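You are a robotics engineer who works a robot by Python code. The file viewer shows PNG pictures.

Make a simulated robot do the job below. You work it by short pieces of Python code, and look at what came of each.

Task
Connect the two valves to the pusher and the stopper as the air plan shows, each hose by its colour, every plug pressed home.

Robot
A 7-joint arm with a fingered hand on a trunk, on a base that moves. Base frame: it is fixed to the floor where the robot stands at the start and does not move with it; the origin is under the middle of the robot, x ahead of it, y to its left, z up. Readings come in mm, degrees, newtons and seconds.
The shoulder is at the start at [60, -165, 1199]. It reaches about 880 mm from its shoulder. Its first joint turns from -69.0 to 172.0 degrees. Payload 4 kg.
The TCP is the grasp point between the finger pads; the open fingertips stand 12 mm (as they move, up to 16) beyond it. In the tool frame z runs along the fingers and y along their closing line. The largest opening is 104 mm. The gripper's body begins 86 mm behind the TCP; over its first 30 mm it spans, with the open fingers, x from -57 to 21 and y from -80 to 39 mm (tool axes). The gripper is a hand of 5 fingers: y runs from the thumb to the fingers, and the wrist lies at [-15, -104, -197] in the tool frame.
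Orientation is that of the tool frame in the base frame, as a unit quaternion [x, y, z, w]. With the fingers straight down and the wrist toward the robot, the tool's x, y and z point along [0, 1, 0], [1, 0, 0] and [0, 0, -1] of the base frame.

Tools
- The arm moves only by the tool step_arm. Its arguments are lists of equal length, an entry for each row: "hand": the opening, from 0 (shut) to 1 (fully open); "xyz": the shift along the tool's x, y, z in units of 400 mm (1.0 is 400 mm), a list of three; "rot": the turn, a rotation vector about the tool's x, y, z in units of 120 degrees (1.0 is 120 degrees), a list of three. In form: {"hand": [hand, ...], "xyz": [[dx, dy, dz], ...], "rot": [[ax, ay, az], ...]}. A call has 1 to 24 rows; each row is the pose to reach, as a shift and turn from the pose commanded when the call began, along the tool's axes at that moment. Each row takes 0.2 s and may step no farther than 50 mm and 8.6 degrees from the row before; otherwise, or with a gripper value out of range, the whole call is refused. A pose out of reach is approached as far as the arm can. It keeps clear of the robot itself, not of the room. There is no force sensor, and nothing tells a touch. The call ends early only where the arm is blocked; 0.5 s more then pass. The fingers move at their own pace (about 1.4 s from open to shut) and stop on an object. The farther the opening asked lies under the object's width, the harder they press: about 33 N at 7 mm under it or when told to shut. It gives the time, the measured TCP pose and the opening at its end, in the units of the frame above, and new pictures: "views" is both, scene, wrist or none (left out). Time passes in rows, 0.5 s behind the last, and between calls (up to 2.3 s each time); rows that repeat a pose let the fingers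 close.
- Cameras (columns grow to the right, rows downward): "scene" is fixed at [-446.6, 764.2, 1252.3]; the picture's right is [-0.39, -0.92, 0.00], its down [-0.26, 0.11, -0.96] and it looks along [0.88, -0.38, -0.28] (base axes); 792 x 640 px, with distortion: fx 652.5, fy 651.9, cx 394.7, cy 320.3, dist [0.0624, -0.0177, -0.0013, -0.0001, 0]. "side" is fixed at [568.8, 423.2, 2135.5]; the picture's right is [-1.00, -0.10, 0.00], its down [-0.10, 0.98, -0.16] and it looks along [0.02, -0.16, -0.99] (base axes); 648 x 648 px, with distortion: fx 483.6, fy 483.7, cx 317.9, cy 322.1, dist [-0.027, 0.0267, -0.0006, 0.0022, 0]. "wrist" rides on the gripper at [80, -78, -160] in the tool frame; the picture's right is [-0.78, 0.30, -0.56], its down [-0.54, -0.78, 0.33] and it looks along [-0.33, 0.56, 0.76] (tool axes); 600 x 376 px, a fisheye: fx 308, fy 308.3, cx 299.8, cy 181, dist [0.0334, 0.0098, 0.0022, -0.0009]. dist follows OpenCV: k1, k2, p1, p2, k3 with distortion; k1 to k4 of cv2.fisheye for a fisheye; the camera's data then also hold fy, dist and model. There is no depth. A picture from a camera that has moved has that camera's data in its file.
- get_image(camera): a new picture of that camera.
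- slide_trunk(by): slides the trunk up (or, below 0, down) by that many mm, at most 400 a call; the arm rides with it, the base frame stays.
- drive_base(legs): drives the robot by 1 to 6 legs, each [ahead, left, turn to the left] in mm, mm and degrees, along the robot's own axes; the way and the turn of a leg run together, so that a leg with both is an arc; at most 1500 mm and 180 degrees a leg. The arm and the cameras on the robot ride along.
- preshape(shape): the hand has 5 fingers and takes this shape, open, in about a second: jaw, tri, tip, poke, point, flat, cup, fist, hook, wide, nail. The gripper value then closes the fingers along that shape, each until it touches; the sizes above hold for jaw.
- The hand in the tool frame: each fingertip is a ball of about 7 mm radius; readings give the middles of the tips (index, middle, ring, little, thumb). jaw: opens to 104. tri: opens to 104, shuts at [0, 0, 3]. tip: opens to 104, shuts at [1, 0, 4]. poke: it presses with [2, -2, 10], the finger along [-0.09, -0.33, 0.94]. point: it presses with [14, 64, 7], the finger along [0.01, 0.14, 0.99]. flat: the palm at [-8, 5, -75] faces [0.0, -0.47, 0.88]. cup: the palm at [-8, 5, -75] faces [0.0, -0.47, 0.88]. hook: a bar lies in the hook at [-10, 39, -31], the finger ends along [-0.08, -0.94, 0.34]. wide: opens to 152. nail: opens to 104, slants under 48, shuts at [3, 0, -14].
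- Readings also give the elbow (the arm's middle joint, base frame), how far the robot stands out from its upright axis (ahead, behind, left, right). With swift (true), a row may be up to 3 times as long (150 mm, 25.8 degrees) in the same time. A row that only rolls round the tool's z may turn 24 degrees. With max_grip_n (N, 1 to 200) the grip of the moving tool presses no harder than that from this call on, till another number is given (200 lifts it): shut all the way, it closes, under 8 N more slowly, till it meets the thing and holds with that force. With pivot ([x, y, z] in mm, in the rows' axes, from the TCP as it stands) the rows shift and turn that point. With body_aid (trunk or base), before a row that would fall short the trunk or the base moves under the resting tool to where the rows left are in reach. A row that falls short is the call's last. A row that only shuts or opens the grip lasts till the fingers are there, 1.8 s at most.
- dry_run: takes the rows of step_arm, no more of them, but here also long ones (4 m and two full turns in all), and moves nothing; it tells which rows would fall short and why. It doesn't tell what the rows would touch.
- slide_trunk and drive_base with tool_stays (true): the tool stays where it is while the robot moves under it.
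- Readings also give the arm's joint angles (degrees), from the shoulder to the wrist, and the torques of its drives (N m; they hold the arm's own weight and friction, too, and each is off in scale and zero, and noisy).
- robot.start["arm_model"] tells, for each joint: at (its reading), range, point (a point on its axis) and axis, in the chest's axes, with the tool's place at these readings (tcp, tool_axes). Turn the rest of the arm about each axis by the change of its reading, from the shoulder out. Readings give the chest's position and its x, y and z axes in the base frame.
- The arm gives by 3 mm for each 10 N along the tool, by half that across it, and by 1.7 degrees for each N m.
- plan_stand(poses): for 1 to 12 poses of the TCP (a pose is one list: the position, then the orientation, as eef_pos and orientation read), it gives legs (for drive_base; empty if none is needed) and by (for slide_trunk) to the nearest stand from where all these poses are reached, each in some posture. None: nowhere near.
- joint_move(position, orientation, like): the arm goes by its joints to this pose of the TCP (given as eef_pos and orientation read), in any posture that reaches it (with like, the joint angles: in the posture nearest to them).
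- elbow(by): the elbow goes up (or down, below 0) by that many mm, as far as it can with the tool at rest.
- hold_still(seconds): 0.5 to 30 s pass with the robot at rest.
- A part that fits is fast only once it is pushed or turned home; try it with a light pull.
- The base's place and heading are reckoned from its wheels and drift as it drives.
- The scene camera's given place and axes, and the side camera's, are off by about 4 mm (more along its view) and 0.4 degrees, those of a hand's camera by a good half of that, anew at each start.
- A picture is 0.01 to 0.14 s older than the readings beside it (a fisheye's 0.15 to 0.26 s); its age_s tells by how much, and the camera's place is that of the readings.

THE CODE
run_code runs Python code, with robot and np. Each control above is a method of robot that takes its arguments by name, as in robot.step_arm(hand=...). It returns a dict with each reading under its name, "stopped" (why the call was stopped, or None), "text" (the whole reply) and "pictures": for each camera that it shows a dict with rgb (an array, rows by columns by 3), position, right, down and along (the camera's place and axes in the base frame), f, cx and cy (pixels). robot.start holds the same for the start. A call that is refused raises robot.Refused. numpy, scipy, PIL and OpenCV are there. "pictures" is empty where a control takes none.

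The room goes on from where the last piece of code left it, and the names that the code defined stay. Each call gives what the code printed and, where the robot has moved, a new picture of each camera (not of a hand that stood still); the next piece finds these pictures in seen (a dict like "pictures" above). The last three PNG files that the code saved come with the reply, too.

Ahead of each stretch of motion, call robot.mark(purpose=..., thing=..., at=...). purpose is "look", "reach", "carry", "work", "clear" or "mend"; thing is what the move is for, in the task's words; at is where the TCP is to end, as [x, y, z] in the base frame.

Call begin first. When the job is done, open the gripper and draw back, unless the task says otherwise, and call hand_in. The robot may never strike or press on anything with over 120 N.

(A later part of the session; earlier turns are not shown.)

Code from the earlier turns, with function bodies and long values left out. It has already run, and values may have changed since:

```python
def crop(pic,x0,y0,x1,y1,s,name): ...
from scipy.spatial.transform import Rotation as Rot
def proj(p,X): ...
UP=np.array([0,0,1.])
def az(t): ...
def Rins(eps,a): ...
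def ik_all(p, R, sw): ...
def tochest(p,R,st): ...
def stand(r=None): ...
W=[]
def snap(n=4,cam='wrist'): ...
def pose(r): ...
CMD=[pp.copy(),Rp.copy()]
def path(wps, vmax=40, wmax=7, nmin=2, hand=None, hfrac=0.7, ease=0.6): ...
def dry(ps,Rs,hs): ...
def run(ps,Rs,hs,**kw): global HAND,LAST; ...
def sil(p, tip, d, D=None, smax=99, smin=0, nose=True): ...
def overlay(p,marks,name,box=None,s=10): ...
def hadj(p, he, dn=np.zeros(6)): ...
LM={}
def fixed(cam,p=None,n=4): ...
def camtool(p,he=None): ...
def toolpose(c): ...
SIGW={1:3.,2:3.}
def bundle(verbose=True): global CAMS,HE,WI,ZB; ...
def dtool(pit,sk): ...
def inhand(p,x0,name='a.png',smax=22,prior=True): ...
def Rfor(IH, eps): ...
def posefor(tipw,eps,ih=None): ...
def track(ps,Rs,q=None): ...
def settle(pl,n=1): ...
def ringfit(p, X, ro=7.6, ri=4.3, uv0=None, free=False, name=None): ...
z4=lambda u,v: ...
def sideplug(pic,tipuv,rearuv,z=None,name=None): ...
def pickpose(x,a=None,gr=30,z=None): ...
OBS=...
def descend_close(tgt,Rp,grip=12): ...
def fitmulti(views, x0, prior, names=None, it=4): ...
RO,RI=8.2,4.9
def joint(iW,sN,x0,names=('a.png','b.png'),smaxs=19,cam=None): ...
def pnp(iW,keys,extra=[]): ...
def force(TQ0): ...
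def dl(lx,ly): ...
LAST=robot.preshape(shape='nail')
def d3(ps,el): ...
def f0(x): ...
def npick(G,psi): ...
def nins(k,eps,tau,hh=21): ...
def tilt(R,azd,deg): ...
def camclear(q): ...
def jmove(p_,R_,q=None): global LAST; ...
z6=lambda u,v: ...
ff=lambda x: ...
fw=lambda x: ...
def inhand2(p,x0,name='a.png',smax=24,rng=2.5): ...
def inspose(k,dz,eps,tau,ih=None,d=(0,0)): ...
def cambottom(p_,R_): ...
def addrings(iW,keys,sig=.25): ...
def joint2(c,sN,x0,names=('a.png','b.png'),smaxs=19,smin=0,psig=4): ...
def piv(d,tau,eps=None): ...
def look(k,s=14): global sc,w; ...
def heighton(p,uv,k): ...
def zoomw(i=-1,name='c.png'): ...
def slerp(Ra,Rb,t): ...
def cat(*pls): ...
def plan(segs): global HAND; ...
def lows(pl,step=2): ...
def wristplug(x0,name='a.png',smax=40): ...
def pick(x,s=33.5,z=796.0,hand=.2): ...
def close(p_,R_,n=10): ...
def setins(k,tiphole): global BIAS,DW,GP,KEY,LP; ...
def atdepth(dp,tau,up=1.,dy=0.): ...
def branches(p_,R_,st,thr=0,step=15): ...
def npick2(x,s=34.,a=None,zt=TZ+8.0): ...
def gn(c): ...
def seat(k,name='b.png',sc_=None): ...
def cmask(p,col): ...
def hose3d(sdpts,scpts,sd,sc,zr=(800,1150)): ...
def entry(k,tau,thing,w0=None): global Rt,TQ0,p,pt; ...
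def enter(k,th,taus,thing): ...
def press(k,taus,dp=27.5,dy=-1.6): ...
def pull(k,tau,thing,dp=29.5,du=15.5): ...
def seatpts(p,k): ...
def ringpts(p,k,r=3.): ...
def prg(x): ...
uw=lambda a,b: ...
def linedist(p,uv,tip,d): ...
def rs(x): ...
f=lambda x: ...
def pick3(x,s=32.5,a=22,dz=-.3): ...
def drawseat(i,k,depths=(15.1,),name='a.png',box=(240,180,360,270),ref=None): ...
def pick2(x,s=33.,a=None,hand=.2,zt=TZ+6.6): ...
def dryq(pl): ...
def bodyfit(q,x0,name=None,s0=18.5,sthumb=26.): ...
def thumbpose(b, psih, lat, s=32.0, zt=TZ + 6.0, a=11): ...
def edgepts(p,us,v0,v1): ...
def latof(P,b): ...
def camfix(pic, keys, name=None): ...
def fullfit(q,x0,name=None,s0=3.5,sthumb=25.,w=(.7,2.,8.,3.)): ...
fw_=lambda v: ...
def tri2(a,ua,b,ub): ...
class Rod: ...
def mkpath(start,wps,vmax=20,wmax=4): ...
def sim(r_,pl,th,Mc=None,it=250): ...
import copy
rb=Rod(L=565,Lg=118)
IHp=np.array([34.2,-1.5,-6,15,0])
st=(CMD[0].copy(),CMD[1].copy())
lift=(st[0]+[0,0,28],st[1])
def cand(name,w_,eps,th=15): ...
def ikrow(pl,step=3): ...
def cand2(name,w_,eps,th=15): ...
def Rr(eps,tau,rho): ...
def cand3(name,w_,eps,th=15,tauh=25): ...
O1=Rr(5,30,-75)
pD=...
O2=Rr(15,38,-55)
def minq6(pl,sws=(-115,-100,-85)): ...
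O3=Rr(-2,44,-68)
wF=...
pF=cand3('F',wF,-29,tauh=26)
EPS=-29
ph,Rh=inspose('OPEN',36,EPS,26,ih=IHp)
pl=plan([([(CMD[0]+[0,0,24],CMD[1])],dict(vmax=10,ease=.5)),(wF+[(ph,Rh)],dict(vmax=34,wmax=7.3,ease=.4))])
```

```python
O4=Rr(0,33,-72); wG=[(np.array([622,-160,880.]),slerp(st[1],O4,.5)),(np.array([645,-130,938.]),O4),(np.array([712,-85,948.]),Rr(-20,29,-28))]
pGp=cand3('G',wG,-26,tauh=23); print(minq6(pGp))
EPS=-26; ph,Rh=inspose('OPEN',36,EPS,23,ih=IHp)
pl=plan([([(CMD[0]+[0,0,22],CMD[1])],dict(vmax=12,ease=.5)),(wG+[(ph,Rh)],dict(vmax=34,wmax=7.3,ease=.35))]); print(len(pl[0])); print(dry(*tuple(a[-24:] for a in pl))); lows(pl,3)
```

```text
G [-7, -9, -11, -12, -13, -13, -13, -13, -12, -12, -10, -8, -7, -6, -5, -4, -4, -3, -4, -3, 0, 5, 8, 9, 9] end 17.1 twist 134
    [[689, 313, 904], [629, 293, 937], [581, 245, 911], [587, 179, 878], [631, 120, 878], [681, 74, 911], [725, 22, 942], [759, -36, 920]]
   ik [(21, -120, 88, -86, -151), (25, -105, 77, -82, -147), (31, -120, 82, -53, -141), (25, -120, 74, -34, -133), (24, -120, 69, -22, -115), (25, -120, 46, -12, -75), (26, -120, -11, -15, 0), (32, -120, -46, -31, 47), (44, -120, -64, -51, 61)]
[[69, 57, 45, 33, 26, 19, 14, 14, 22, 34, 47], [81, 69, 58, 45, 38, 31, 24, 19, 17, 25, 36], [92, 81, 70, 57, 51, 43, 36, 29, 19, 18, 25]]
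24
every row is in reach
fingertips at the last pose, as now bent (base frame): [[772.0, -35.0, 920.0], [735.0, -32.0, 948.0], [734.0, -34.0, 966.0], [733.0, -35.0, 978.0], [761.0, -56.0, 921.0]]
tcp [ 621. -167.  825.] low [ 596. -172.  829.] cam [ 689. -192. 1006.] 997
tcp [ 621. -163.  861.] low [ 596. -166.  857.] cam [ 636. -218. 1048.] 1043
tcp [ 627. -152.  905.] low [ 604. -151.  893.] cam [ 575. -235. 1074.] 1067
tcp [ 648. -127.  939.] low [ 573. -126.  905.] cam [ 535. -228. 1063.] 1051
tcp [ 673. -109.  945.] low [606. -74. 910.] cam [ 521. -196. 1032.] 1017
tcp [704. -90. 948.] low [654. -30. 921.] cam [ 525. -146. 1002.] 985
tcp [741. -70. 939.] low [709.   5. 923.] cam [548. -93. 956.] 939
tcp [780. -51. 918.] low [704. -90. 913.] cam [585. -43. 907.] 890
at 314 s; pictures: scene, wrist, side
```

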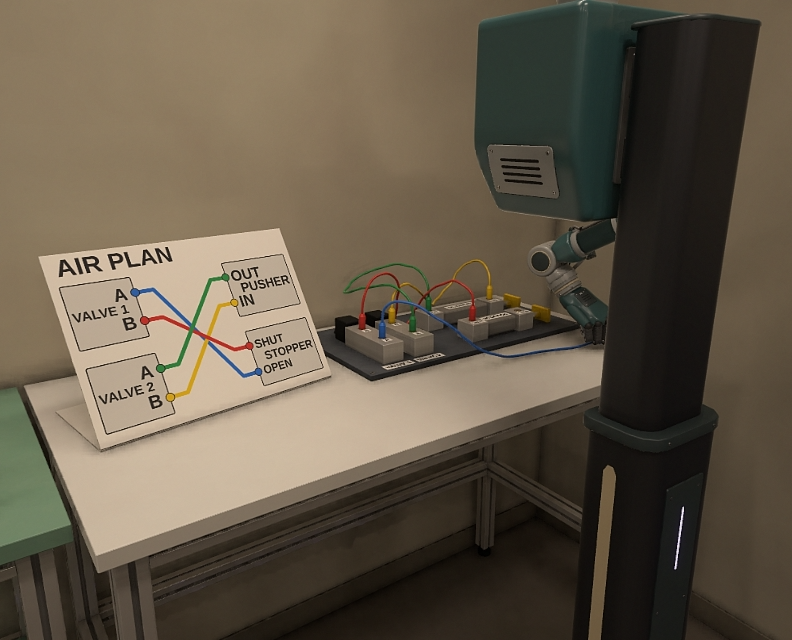

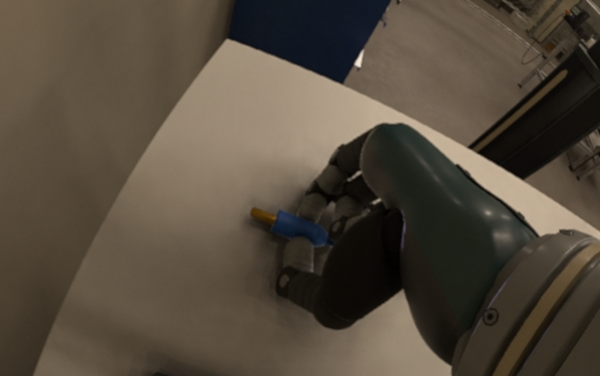

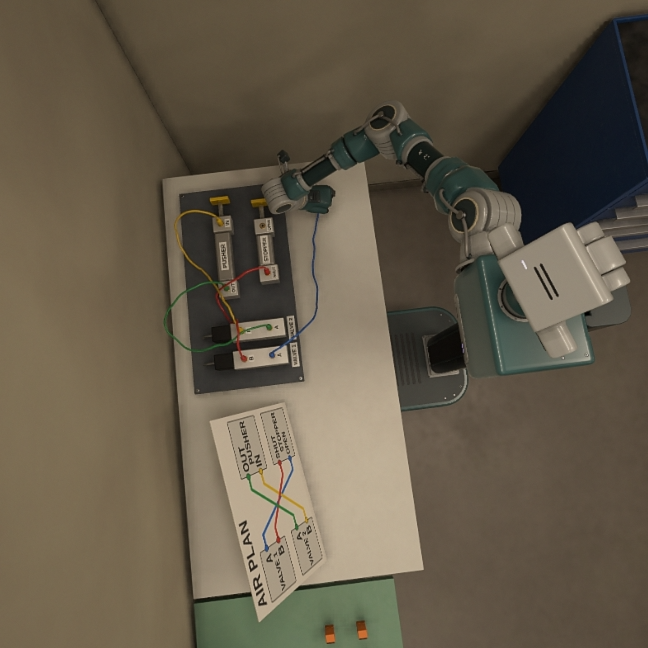

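```python
robot.mark(purpose='carry',thing='blue hose plug to stopper OPEN',at=ph.round().tolist())
run(*pl); w=snap(); crop(w,120,100,400,330,4,'c.png')
sC=fixed('scene',n=4); crop(sC,360,200,610,380,4,'b.png'); sS=fixed('side',n=4); crop(sS,210,180,350,380,5,'a.png')
```

```text
eef [778.2 -48.7 918.2] err [-1.33  2.1   0.38] [ 0.29 -0.06  0.01] w 8.6 tips [3.1, 10.8, -13.2] [3.2, -13.8, -14.5] 
 q [78.0, 74.7, -133.8, 107.4, -52.1, -48.5, 66.6] tq [8.77, 2.44, 5.74, 1.13, -0.46, -0.8, 0.01] chest z 1296.5
at 319 s; pictures: scene, wrist, side, c.png, b.png, a.png
```

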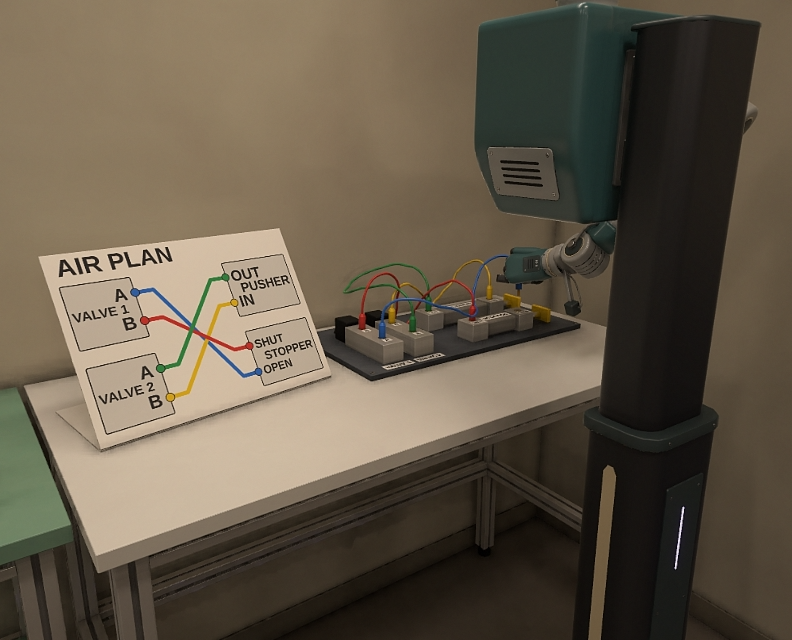

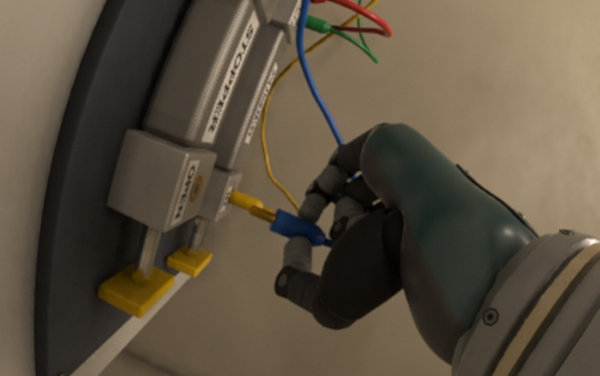

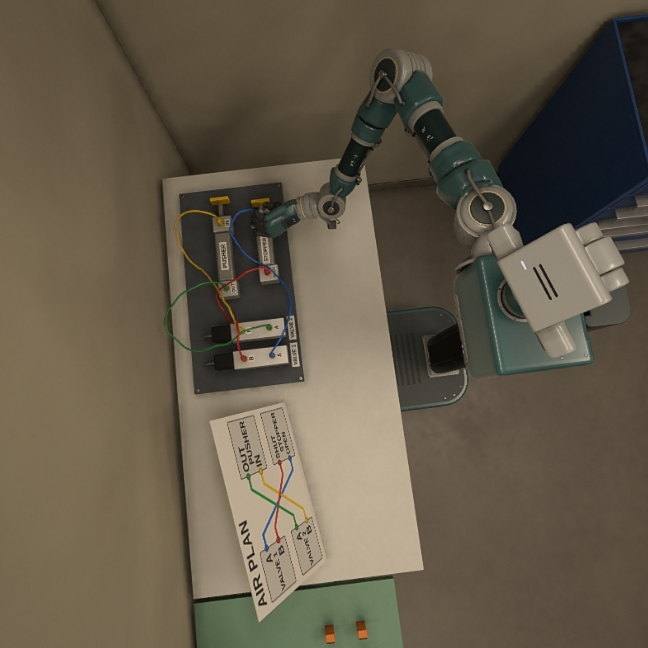

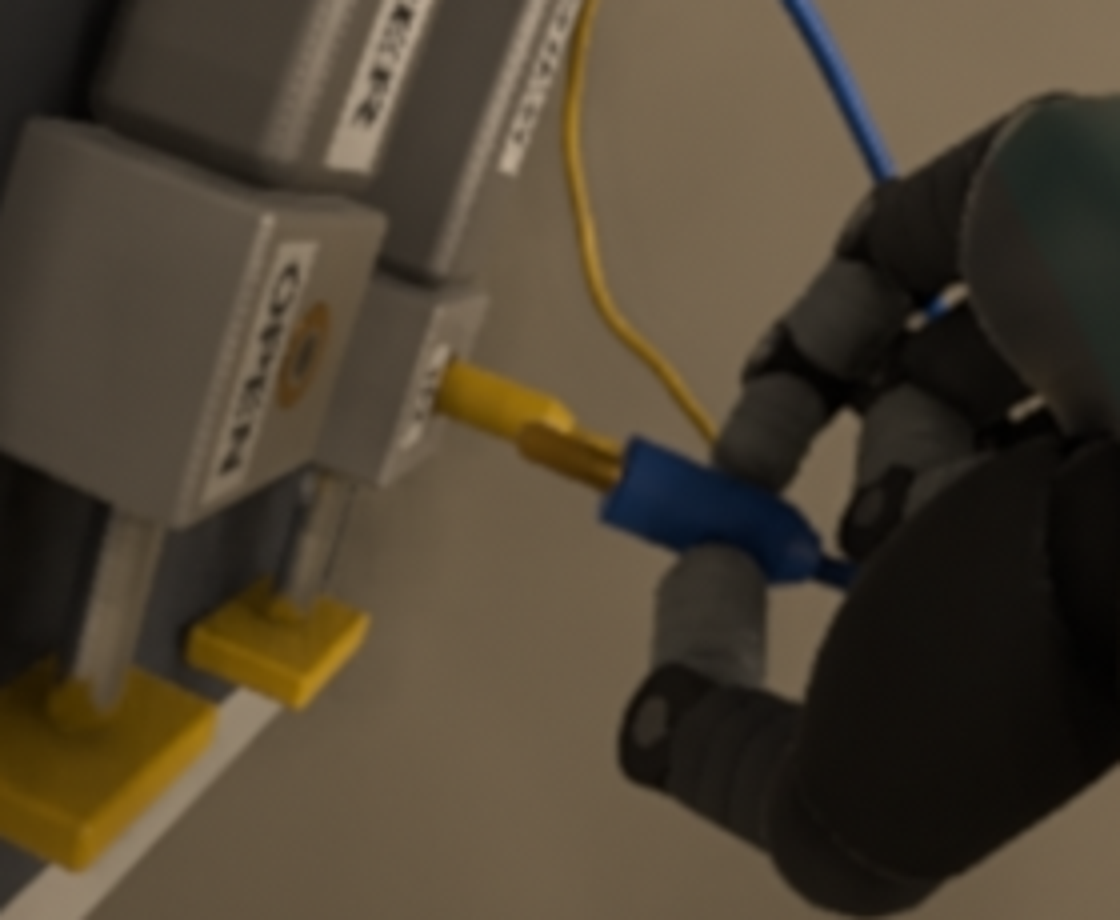

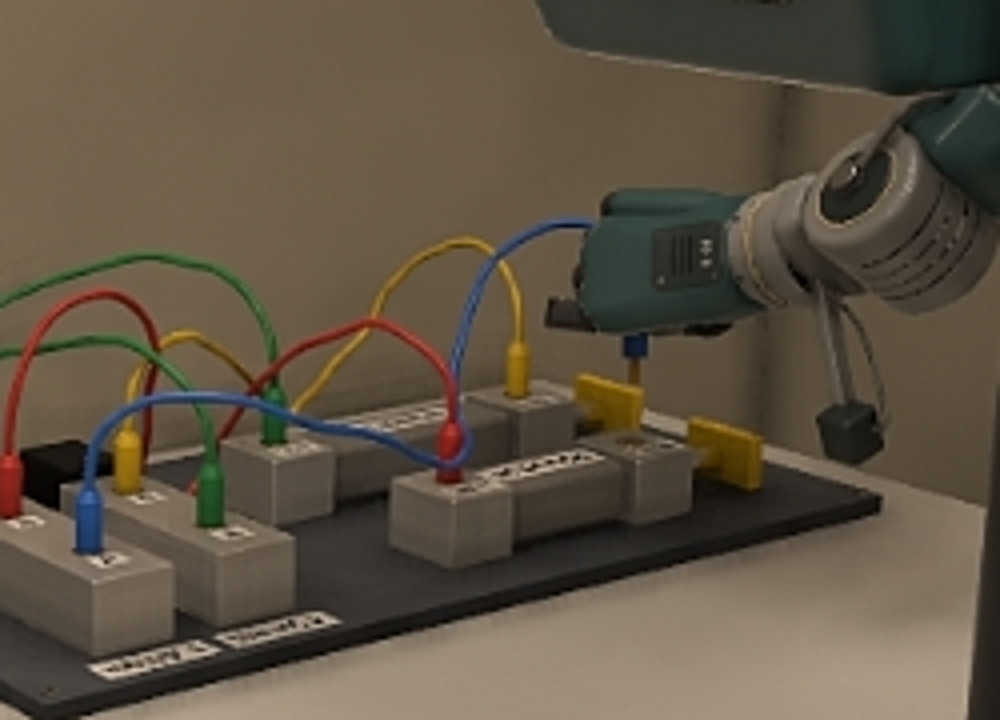

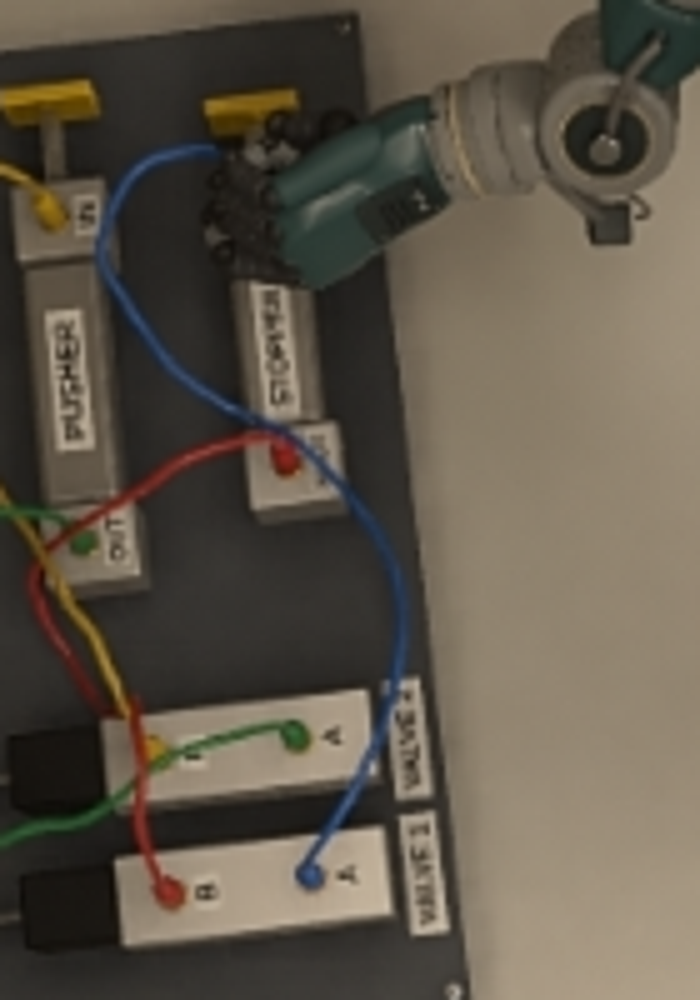

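```python
k='OPEN'; w=snap(); iW=len(W)-1; SIGW[iW]=1.5
old=LM[k].copy(); print(len([o_ for o_ in OBS if o_[1]=='OPEN']),'earlier views of OPEN'); addrings(iW,['OPEN']); bundle(False); print(LM[k],LM[k]-old)
sN=fixed('scene',n=10); IH=fullfit(camtool(hadj(W[iW],HE)),[34.5,-3.5,-7,13,-5],'c.png',s0=9)
IH,tip,dw,pt,Rt=joint2(CAMS[iW],sN,IH,smaxs=22,smin=7,psig=5); off=(pt-CMD[0])*.5; print('off',off,'tip-hole',tip-LM[k])
```

```text
4 earlier views of OPEN
OPEN ring-pred [-0.85  0.48]
[761.87 -43.93 852.65] [-0.03 -0.06 -0.03]
in hand [35.22 -2.09 -5.83 14.12 -1.62] +- [0.51 1.21 2.48 4.89 2.36] at tips [  2.8   -1.14 -13.98]
in hand [35.41 -2.27 -6.34 13.86 -1.47  0.26 -0.13] +- [0.35 0.61 1.22 2.52 1.27 0.58 0.45] at tips [  2.8   -1.4  -14.39] 
 tip [761.05 -43.11 886.8 ] lean deg [-8.92  3.  ]
off [ 0.13  0.47 -0.48] tip-hole [-0.82  0.82 34.15]
at 319 s; pictures: c.png, a.png, b.png
```

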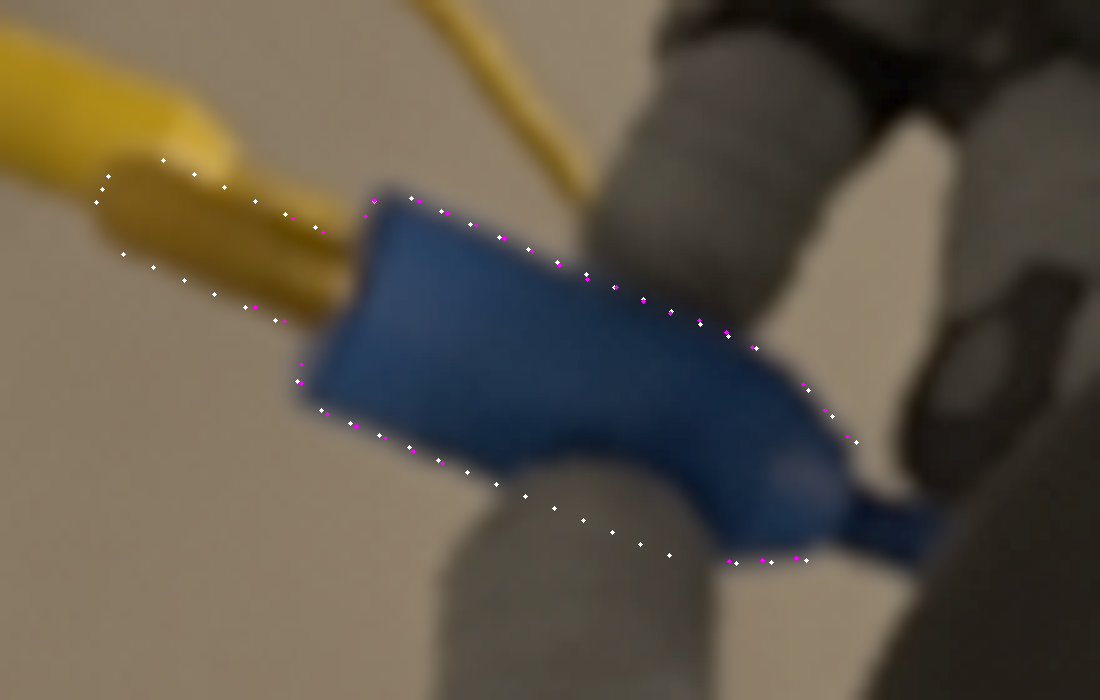

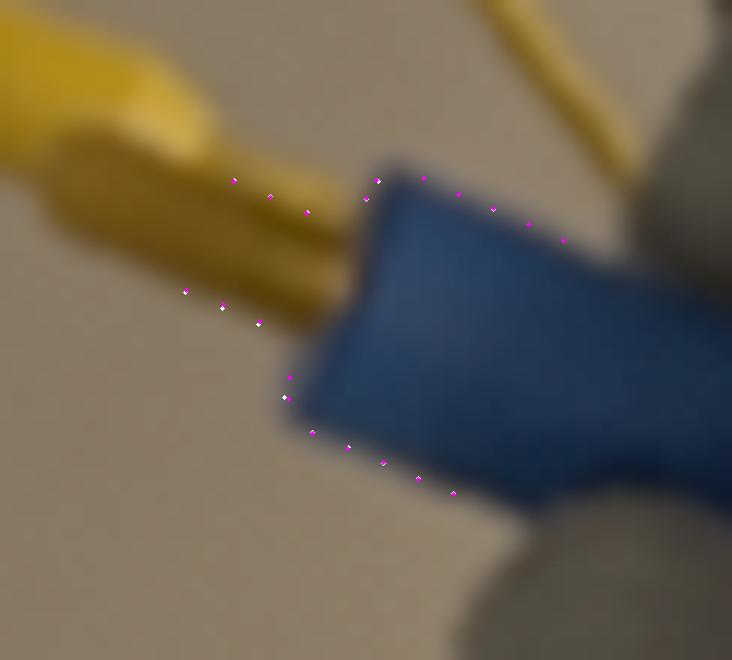

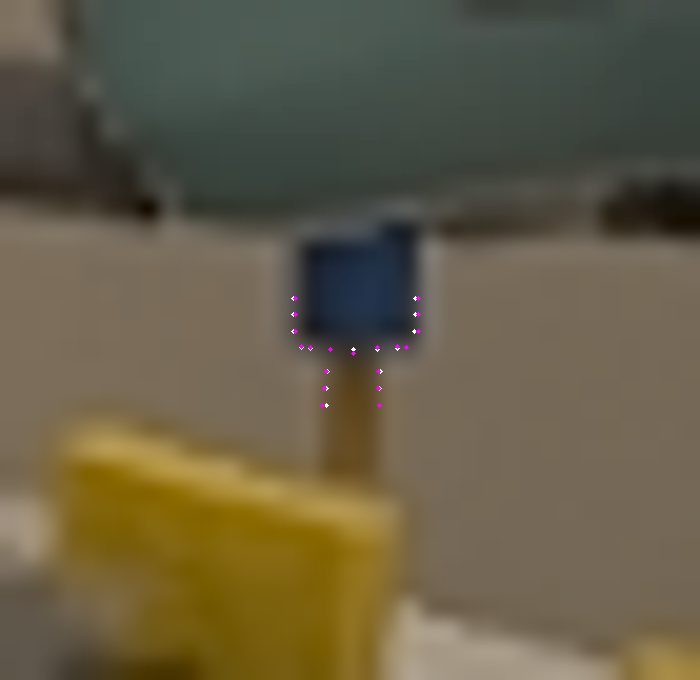

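```python
w_=[inspose(k,15,EPS,17),inspose(k,3.2,EPS,13.5)]; w_=[(a-off,b) for a,b in w_]
pl=settle(path(w_,vmax=9,wmax=3,ease=.7),2); ok,txt=dryq(pl); print(ok,cambottom(*w_[-1]))
if ok:
    run(*pl); TQ0=np.array(LAST['joint torques']); look(k)
    pW=hadj(W[-1],HE); pt,Rt=toolpose(pW); print('tip-hole',pt+Rt@IH[:3]-LM[k],'cam-CMD',pt-CMD[0])
    xb=fullfit(camtool(pW),IH,'b.png',s0=7)
```

```text
True 828.1295674407983
eef [776.9 -48.6 888.8] err [ 1.2   0.09 -0.49] [ 0.14 -0.02  0.05] w 8.6 tips [3.1, 10.8, -13.2] [3.2, -13.8, -14.5] 
 q [62.3, 68.4, -125.8, 100.2, -59.4, -61.6, 66.6] tq [9.39, 5.17, 5.23, 1.32, -0.43, -0.91, 0.05] chest z 1296.2
tip-hole [-0.05 -0.47  3.89] cam-CMD [-0.03 -0.08  0.25]
in hand [35.24 -1.75 -6.16 13.09 -1.27] +- [0.52 1.33 2.68 5.3  2.61] at tips [  2.8   -1.01 -13.7 ]
at 321 s; pictures: scene, wrist, side, a.png, c.png, b.png
```

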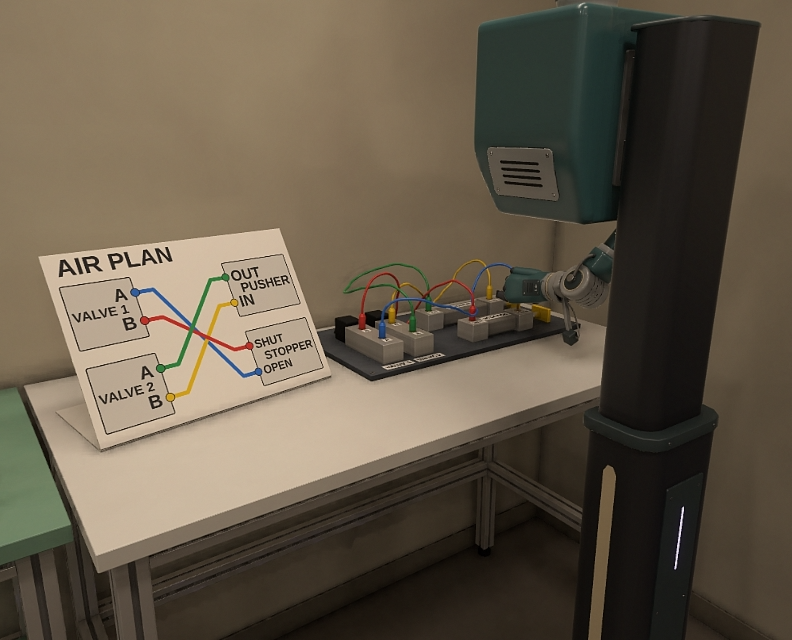

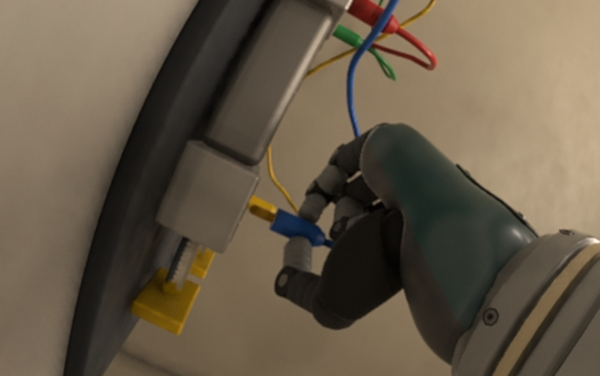

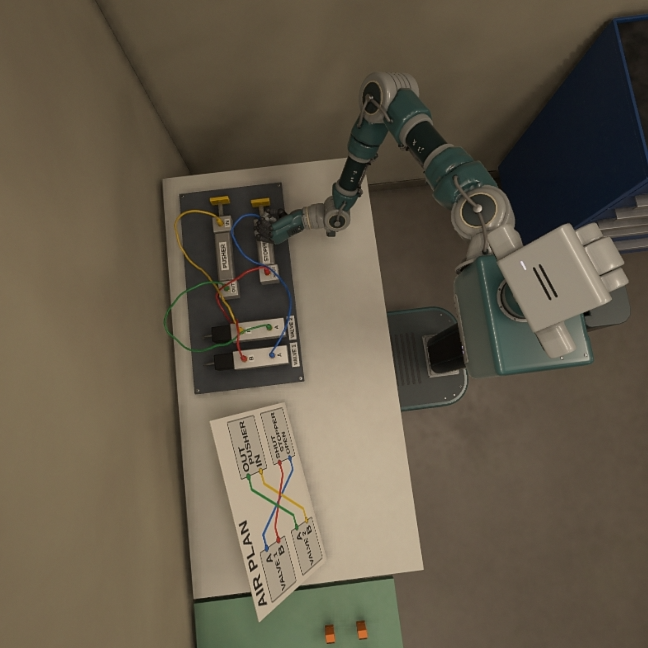

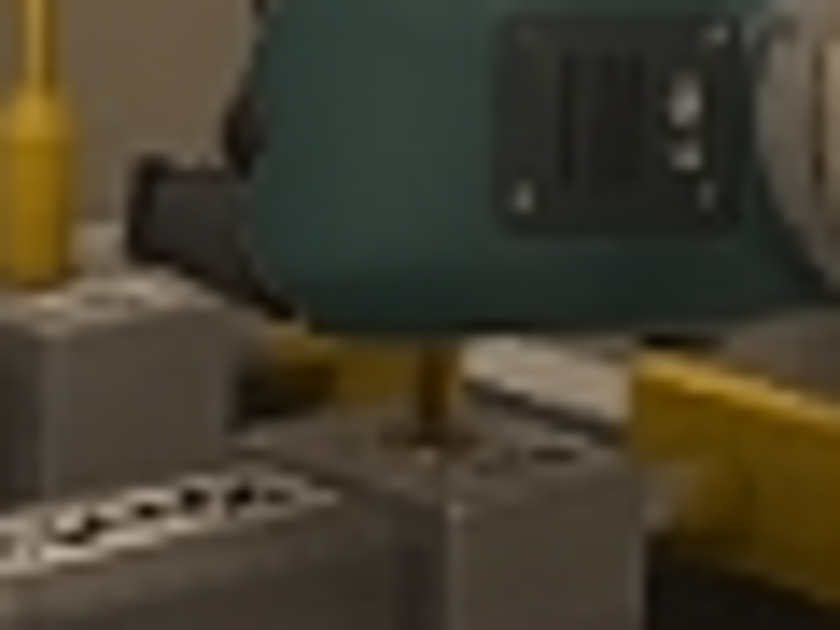

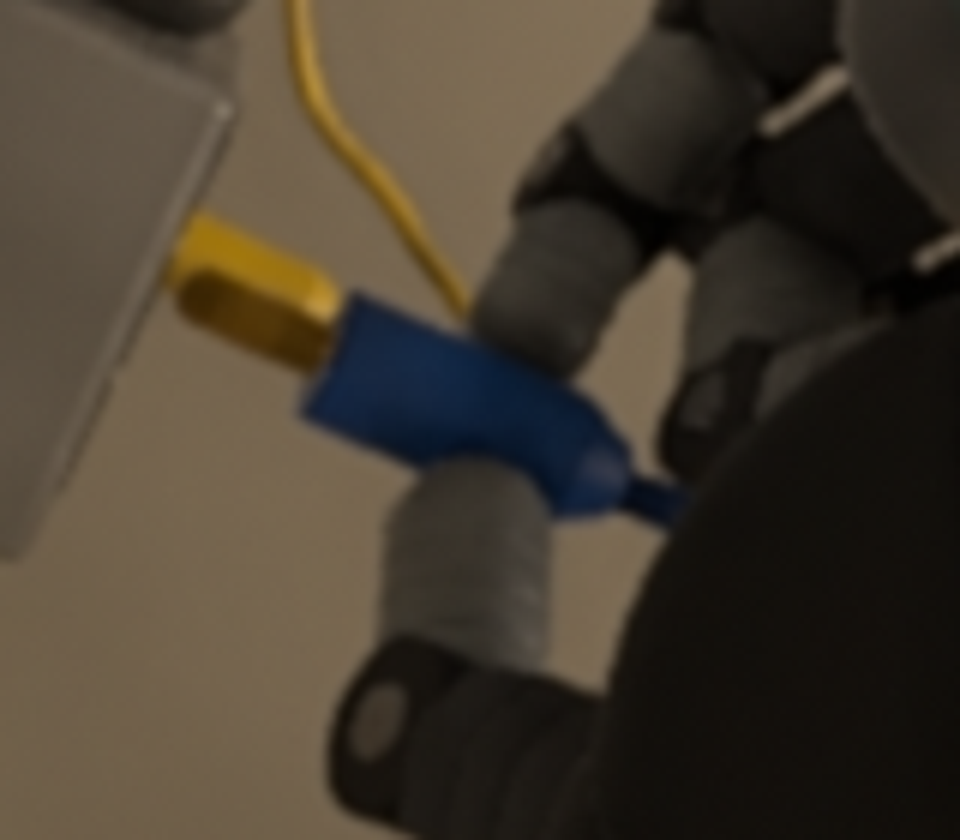

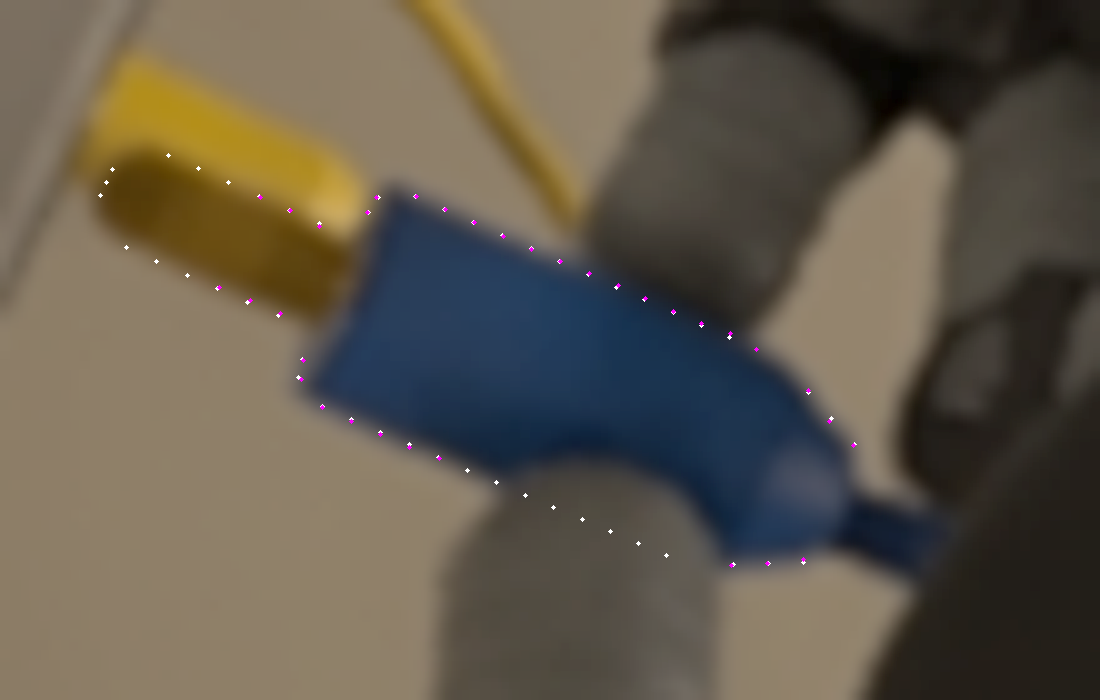

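```python
pW=hadj(W[-1],HE)
mk=[(proj(pW,np.array([s_[0] for s_ in sil(pW,LM[k_]-UP*15.1,-UP,smin=20,nose=False)])),(255,255,255)) for k_ in ('IN','OUT','SHUT')]
overlay(pW,mk[:1],'a.png',s=14); overlay(pW,mk[1:],'b.png',box=(320,0,420,70),s=10)
sN=fixed('scene',n=12); u=np.ravel(proj(sN,LM[k])); g_=sN['rgb'].astype(float)
IH1=np.array([35.35,-1.9,-6.4,13.3,-1.3]); tw=pt+Rt@IH1[:3]; dw=Rt@dtool(IH1[3],IH1[4]); print(tw-LM[k],u,proj(sN,tw))
overlay(sN,[(proj(sN,np.array([s_[0] for s_ in sil(sN,tw,dw,smax=12)])),(255,255,255)),(proj(sN,LM[k]+np.array([az(a)*RO for a in range(0,360,30)])),(0,255,255))],'c.png',s=24)
```

```text
[ 0.07 -0.12  3.97] [517.25 309.94] [[517.38 308.24]]
at 321 s; pictures: a.png, b.png, c.png
```

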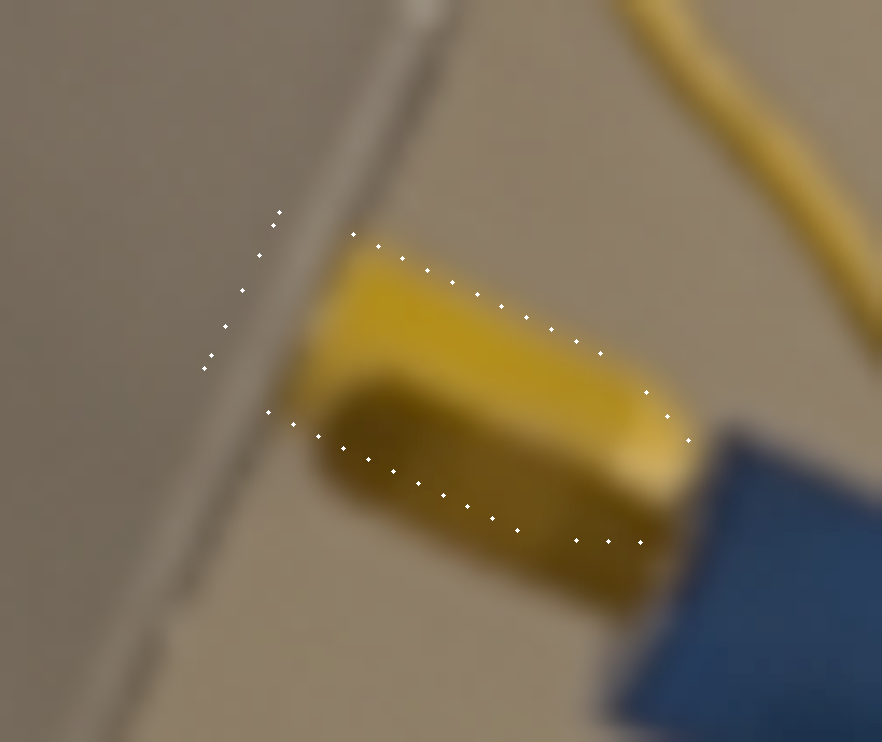

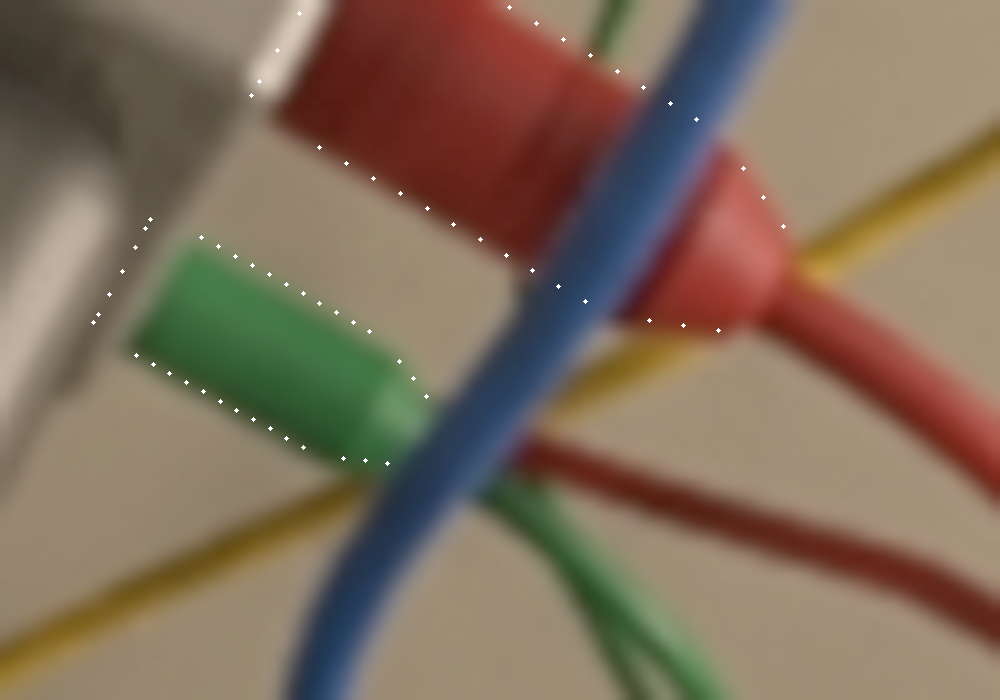

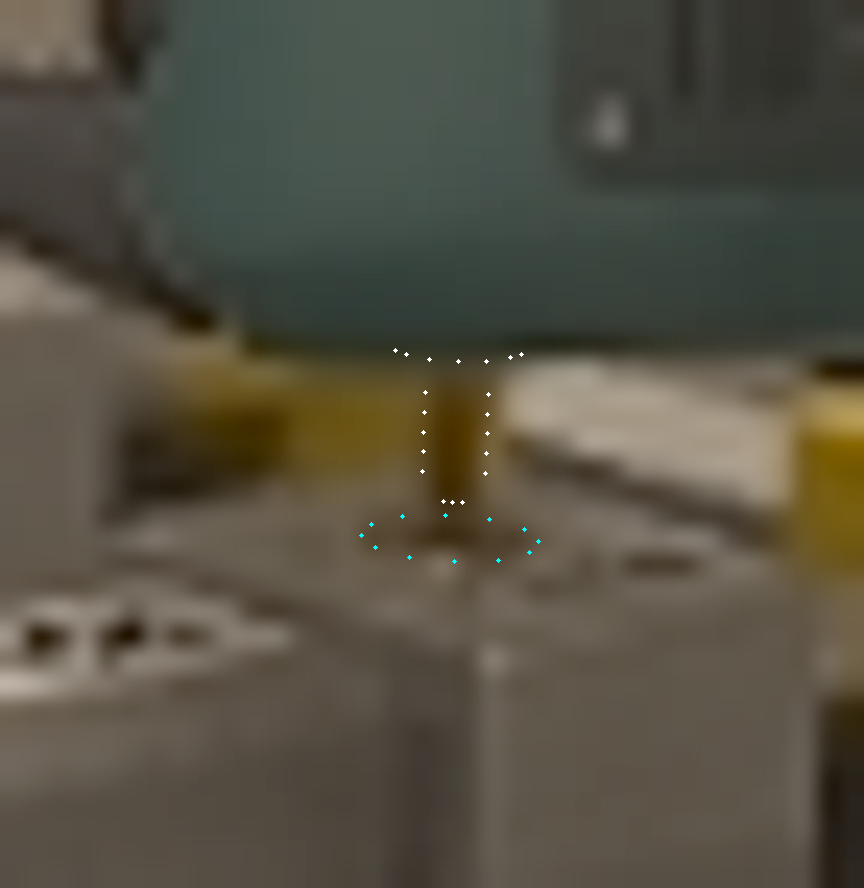

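```python
IH=IH1; setins(k,[.1,-.3,3.7]); t=13.5
robot.mark(purpose='work',thing='blue hose plug into stopper OPEN',at=atdepth(15,17)[0].round().tolist())
run(*settle(path([atdepth(-.8,t,0),atdepth(4,t+.6,0.2),atdepth(6.8,t+1,.8)],vmax=2,ease=.2),2)); print(force(TQ0),cambottom(*pose(LAST)))
look(k); drawseat(-1,k,(15.1,5),'b.png')
```

```text
L 33.455699804320815 GP [  2.8   -1.14 -14.09] bias [-0.11  0.18  0.06] lean [-0.75 -1.08]
eef [774.9 -48.6 880.2] err [-0.34  0.29  1.65] [0.34 0.01 0.09] w 8.9 tips [3.5, 10.8, -13.7] [1.9, -12.7, -15.9] 
 q [61.5, 67.8, -125.7, 98.9, -59.5, -61.0, 68.1] tq [7.17, 6.1, 3.32, 0.92, 0.06, -0.4, 0.14] chest z 1296.6
[2.05 1.39 2.68] 822.5861481562484
at 323 s; pictures: scene, wrist, side, a.png, c.png, b.png
```

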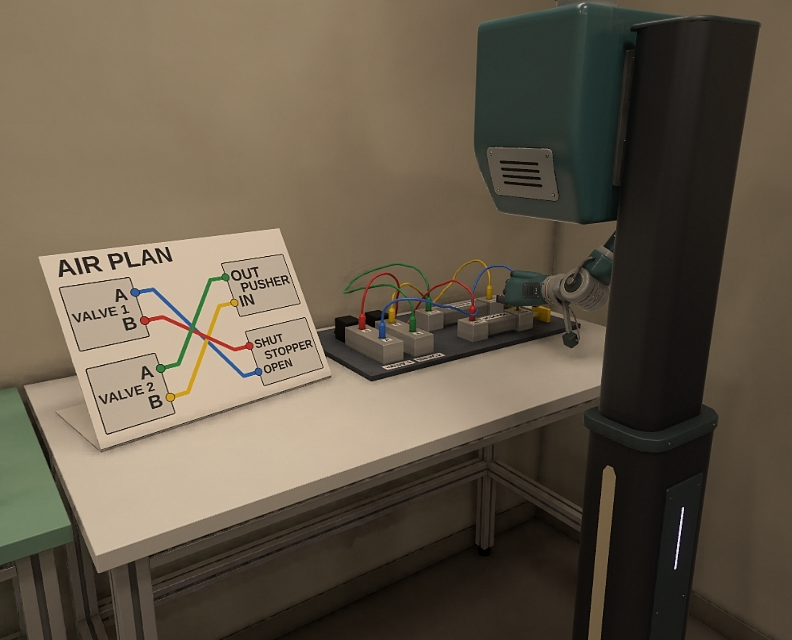

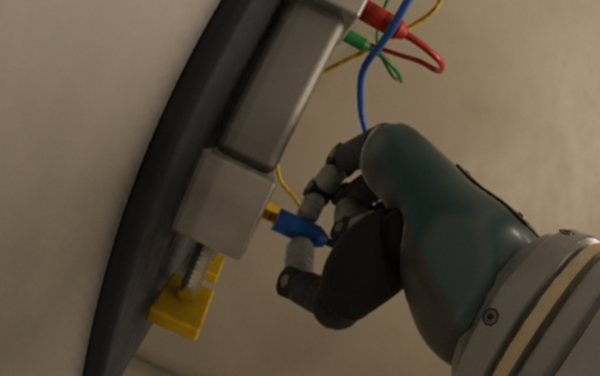

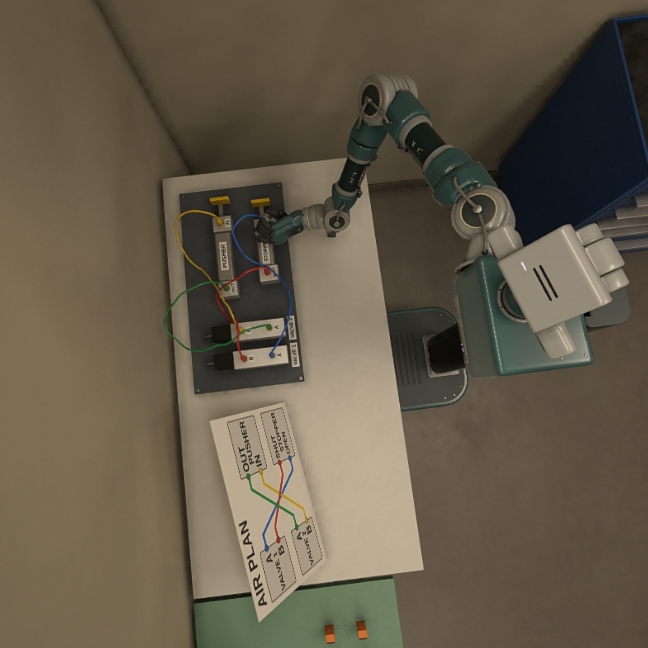

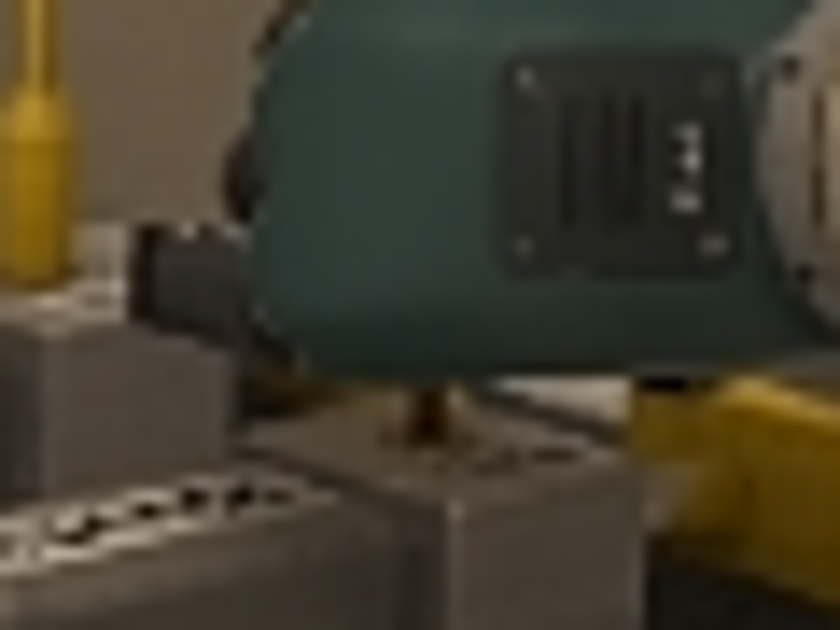

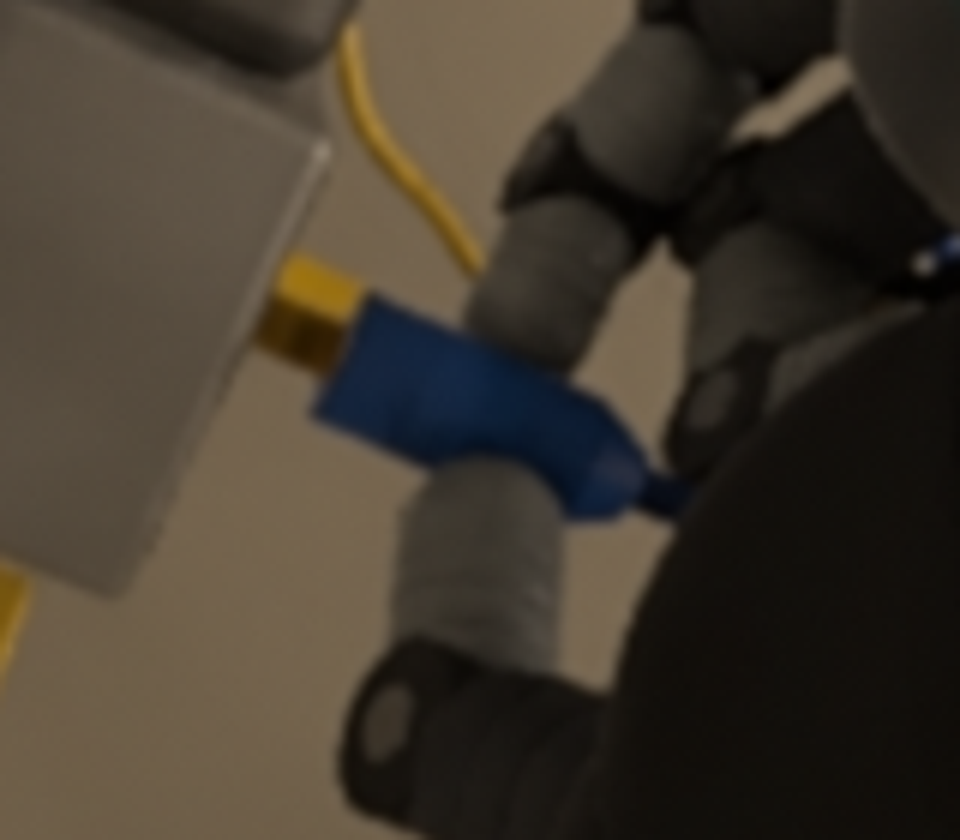

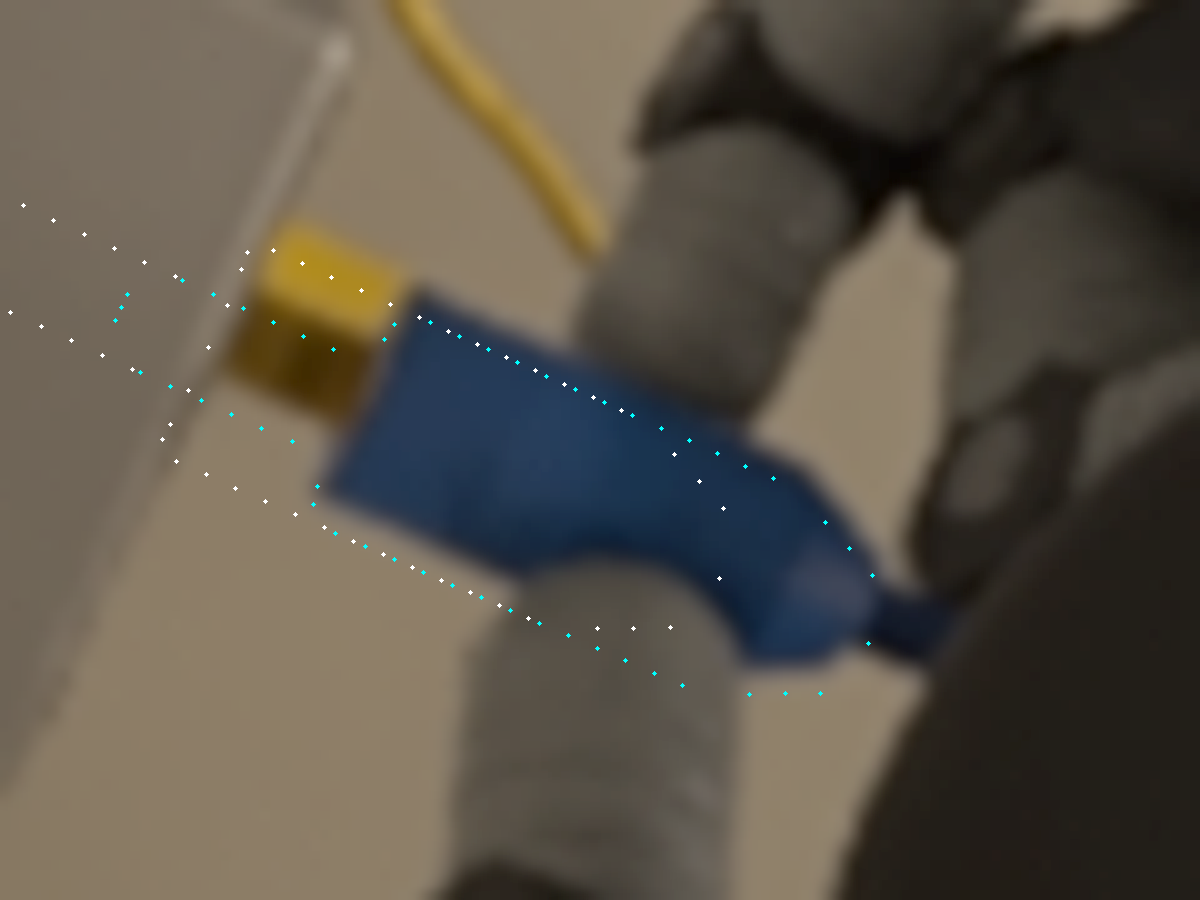

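```python
run(*settle(path([atdepth(8.5,t+1.4,1,-.1),atdepth(13.5,t+2.6,1,-.4)],vmax=2,ease=.2),2)); print(force(TQ0),cambottom(*pose(LAST)))
look(k); drawseat(-1,k,(15.1,9),'b.png')
```

```text
eef [777.1 -47.9 875. ] err [2.15 1.46 3.55] [ 0.18 -0.21  0.13] w 8.8 tips [3.5, 10.8, -13.7] [2.0, -12.6, -14.8] 
 q [61.5, 67.6, -125.5, 98.4, -59.2, -59.7, 69.2] tq [5.85, 5.46, 2.71, 0.98, 0.35, -0.04, 0.13] chest z 1296.6
[2.12 1.47 4.8 ] 822.0641367017073
at 324 s; pictures: scene, wrist, side, a.png, c.png, b.png
```

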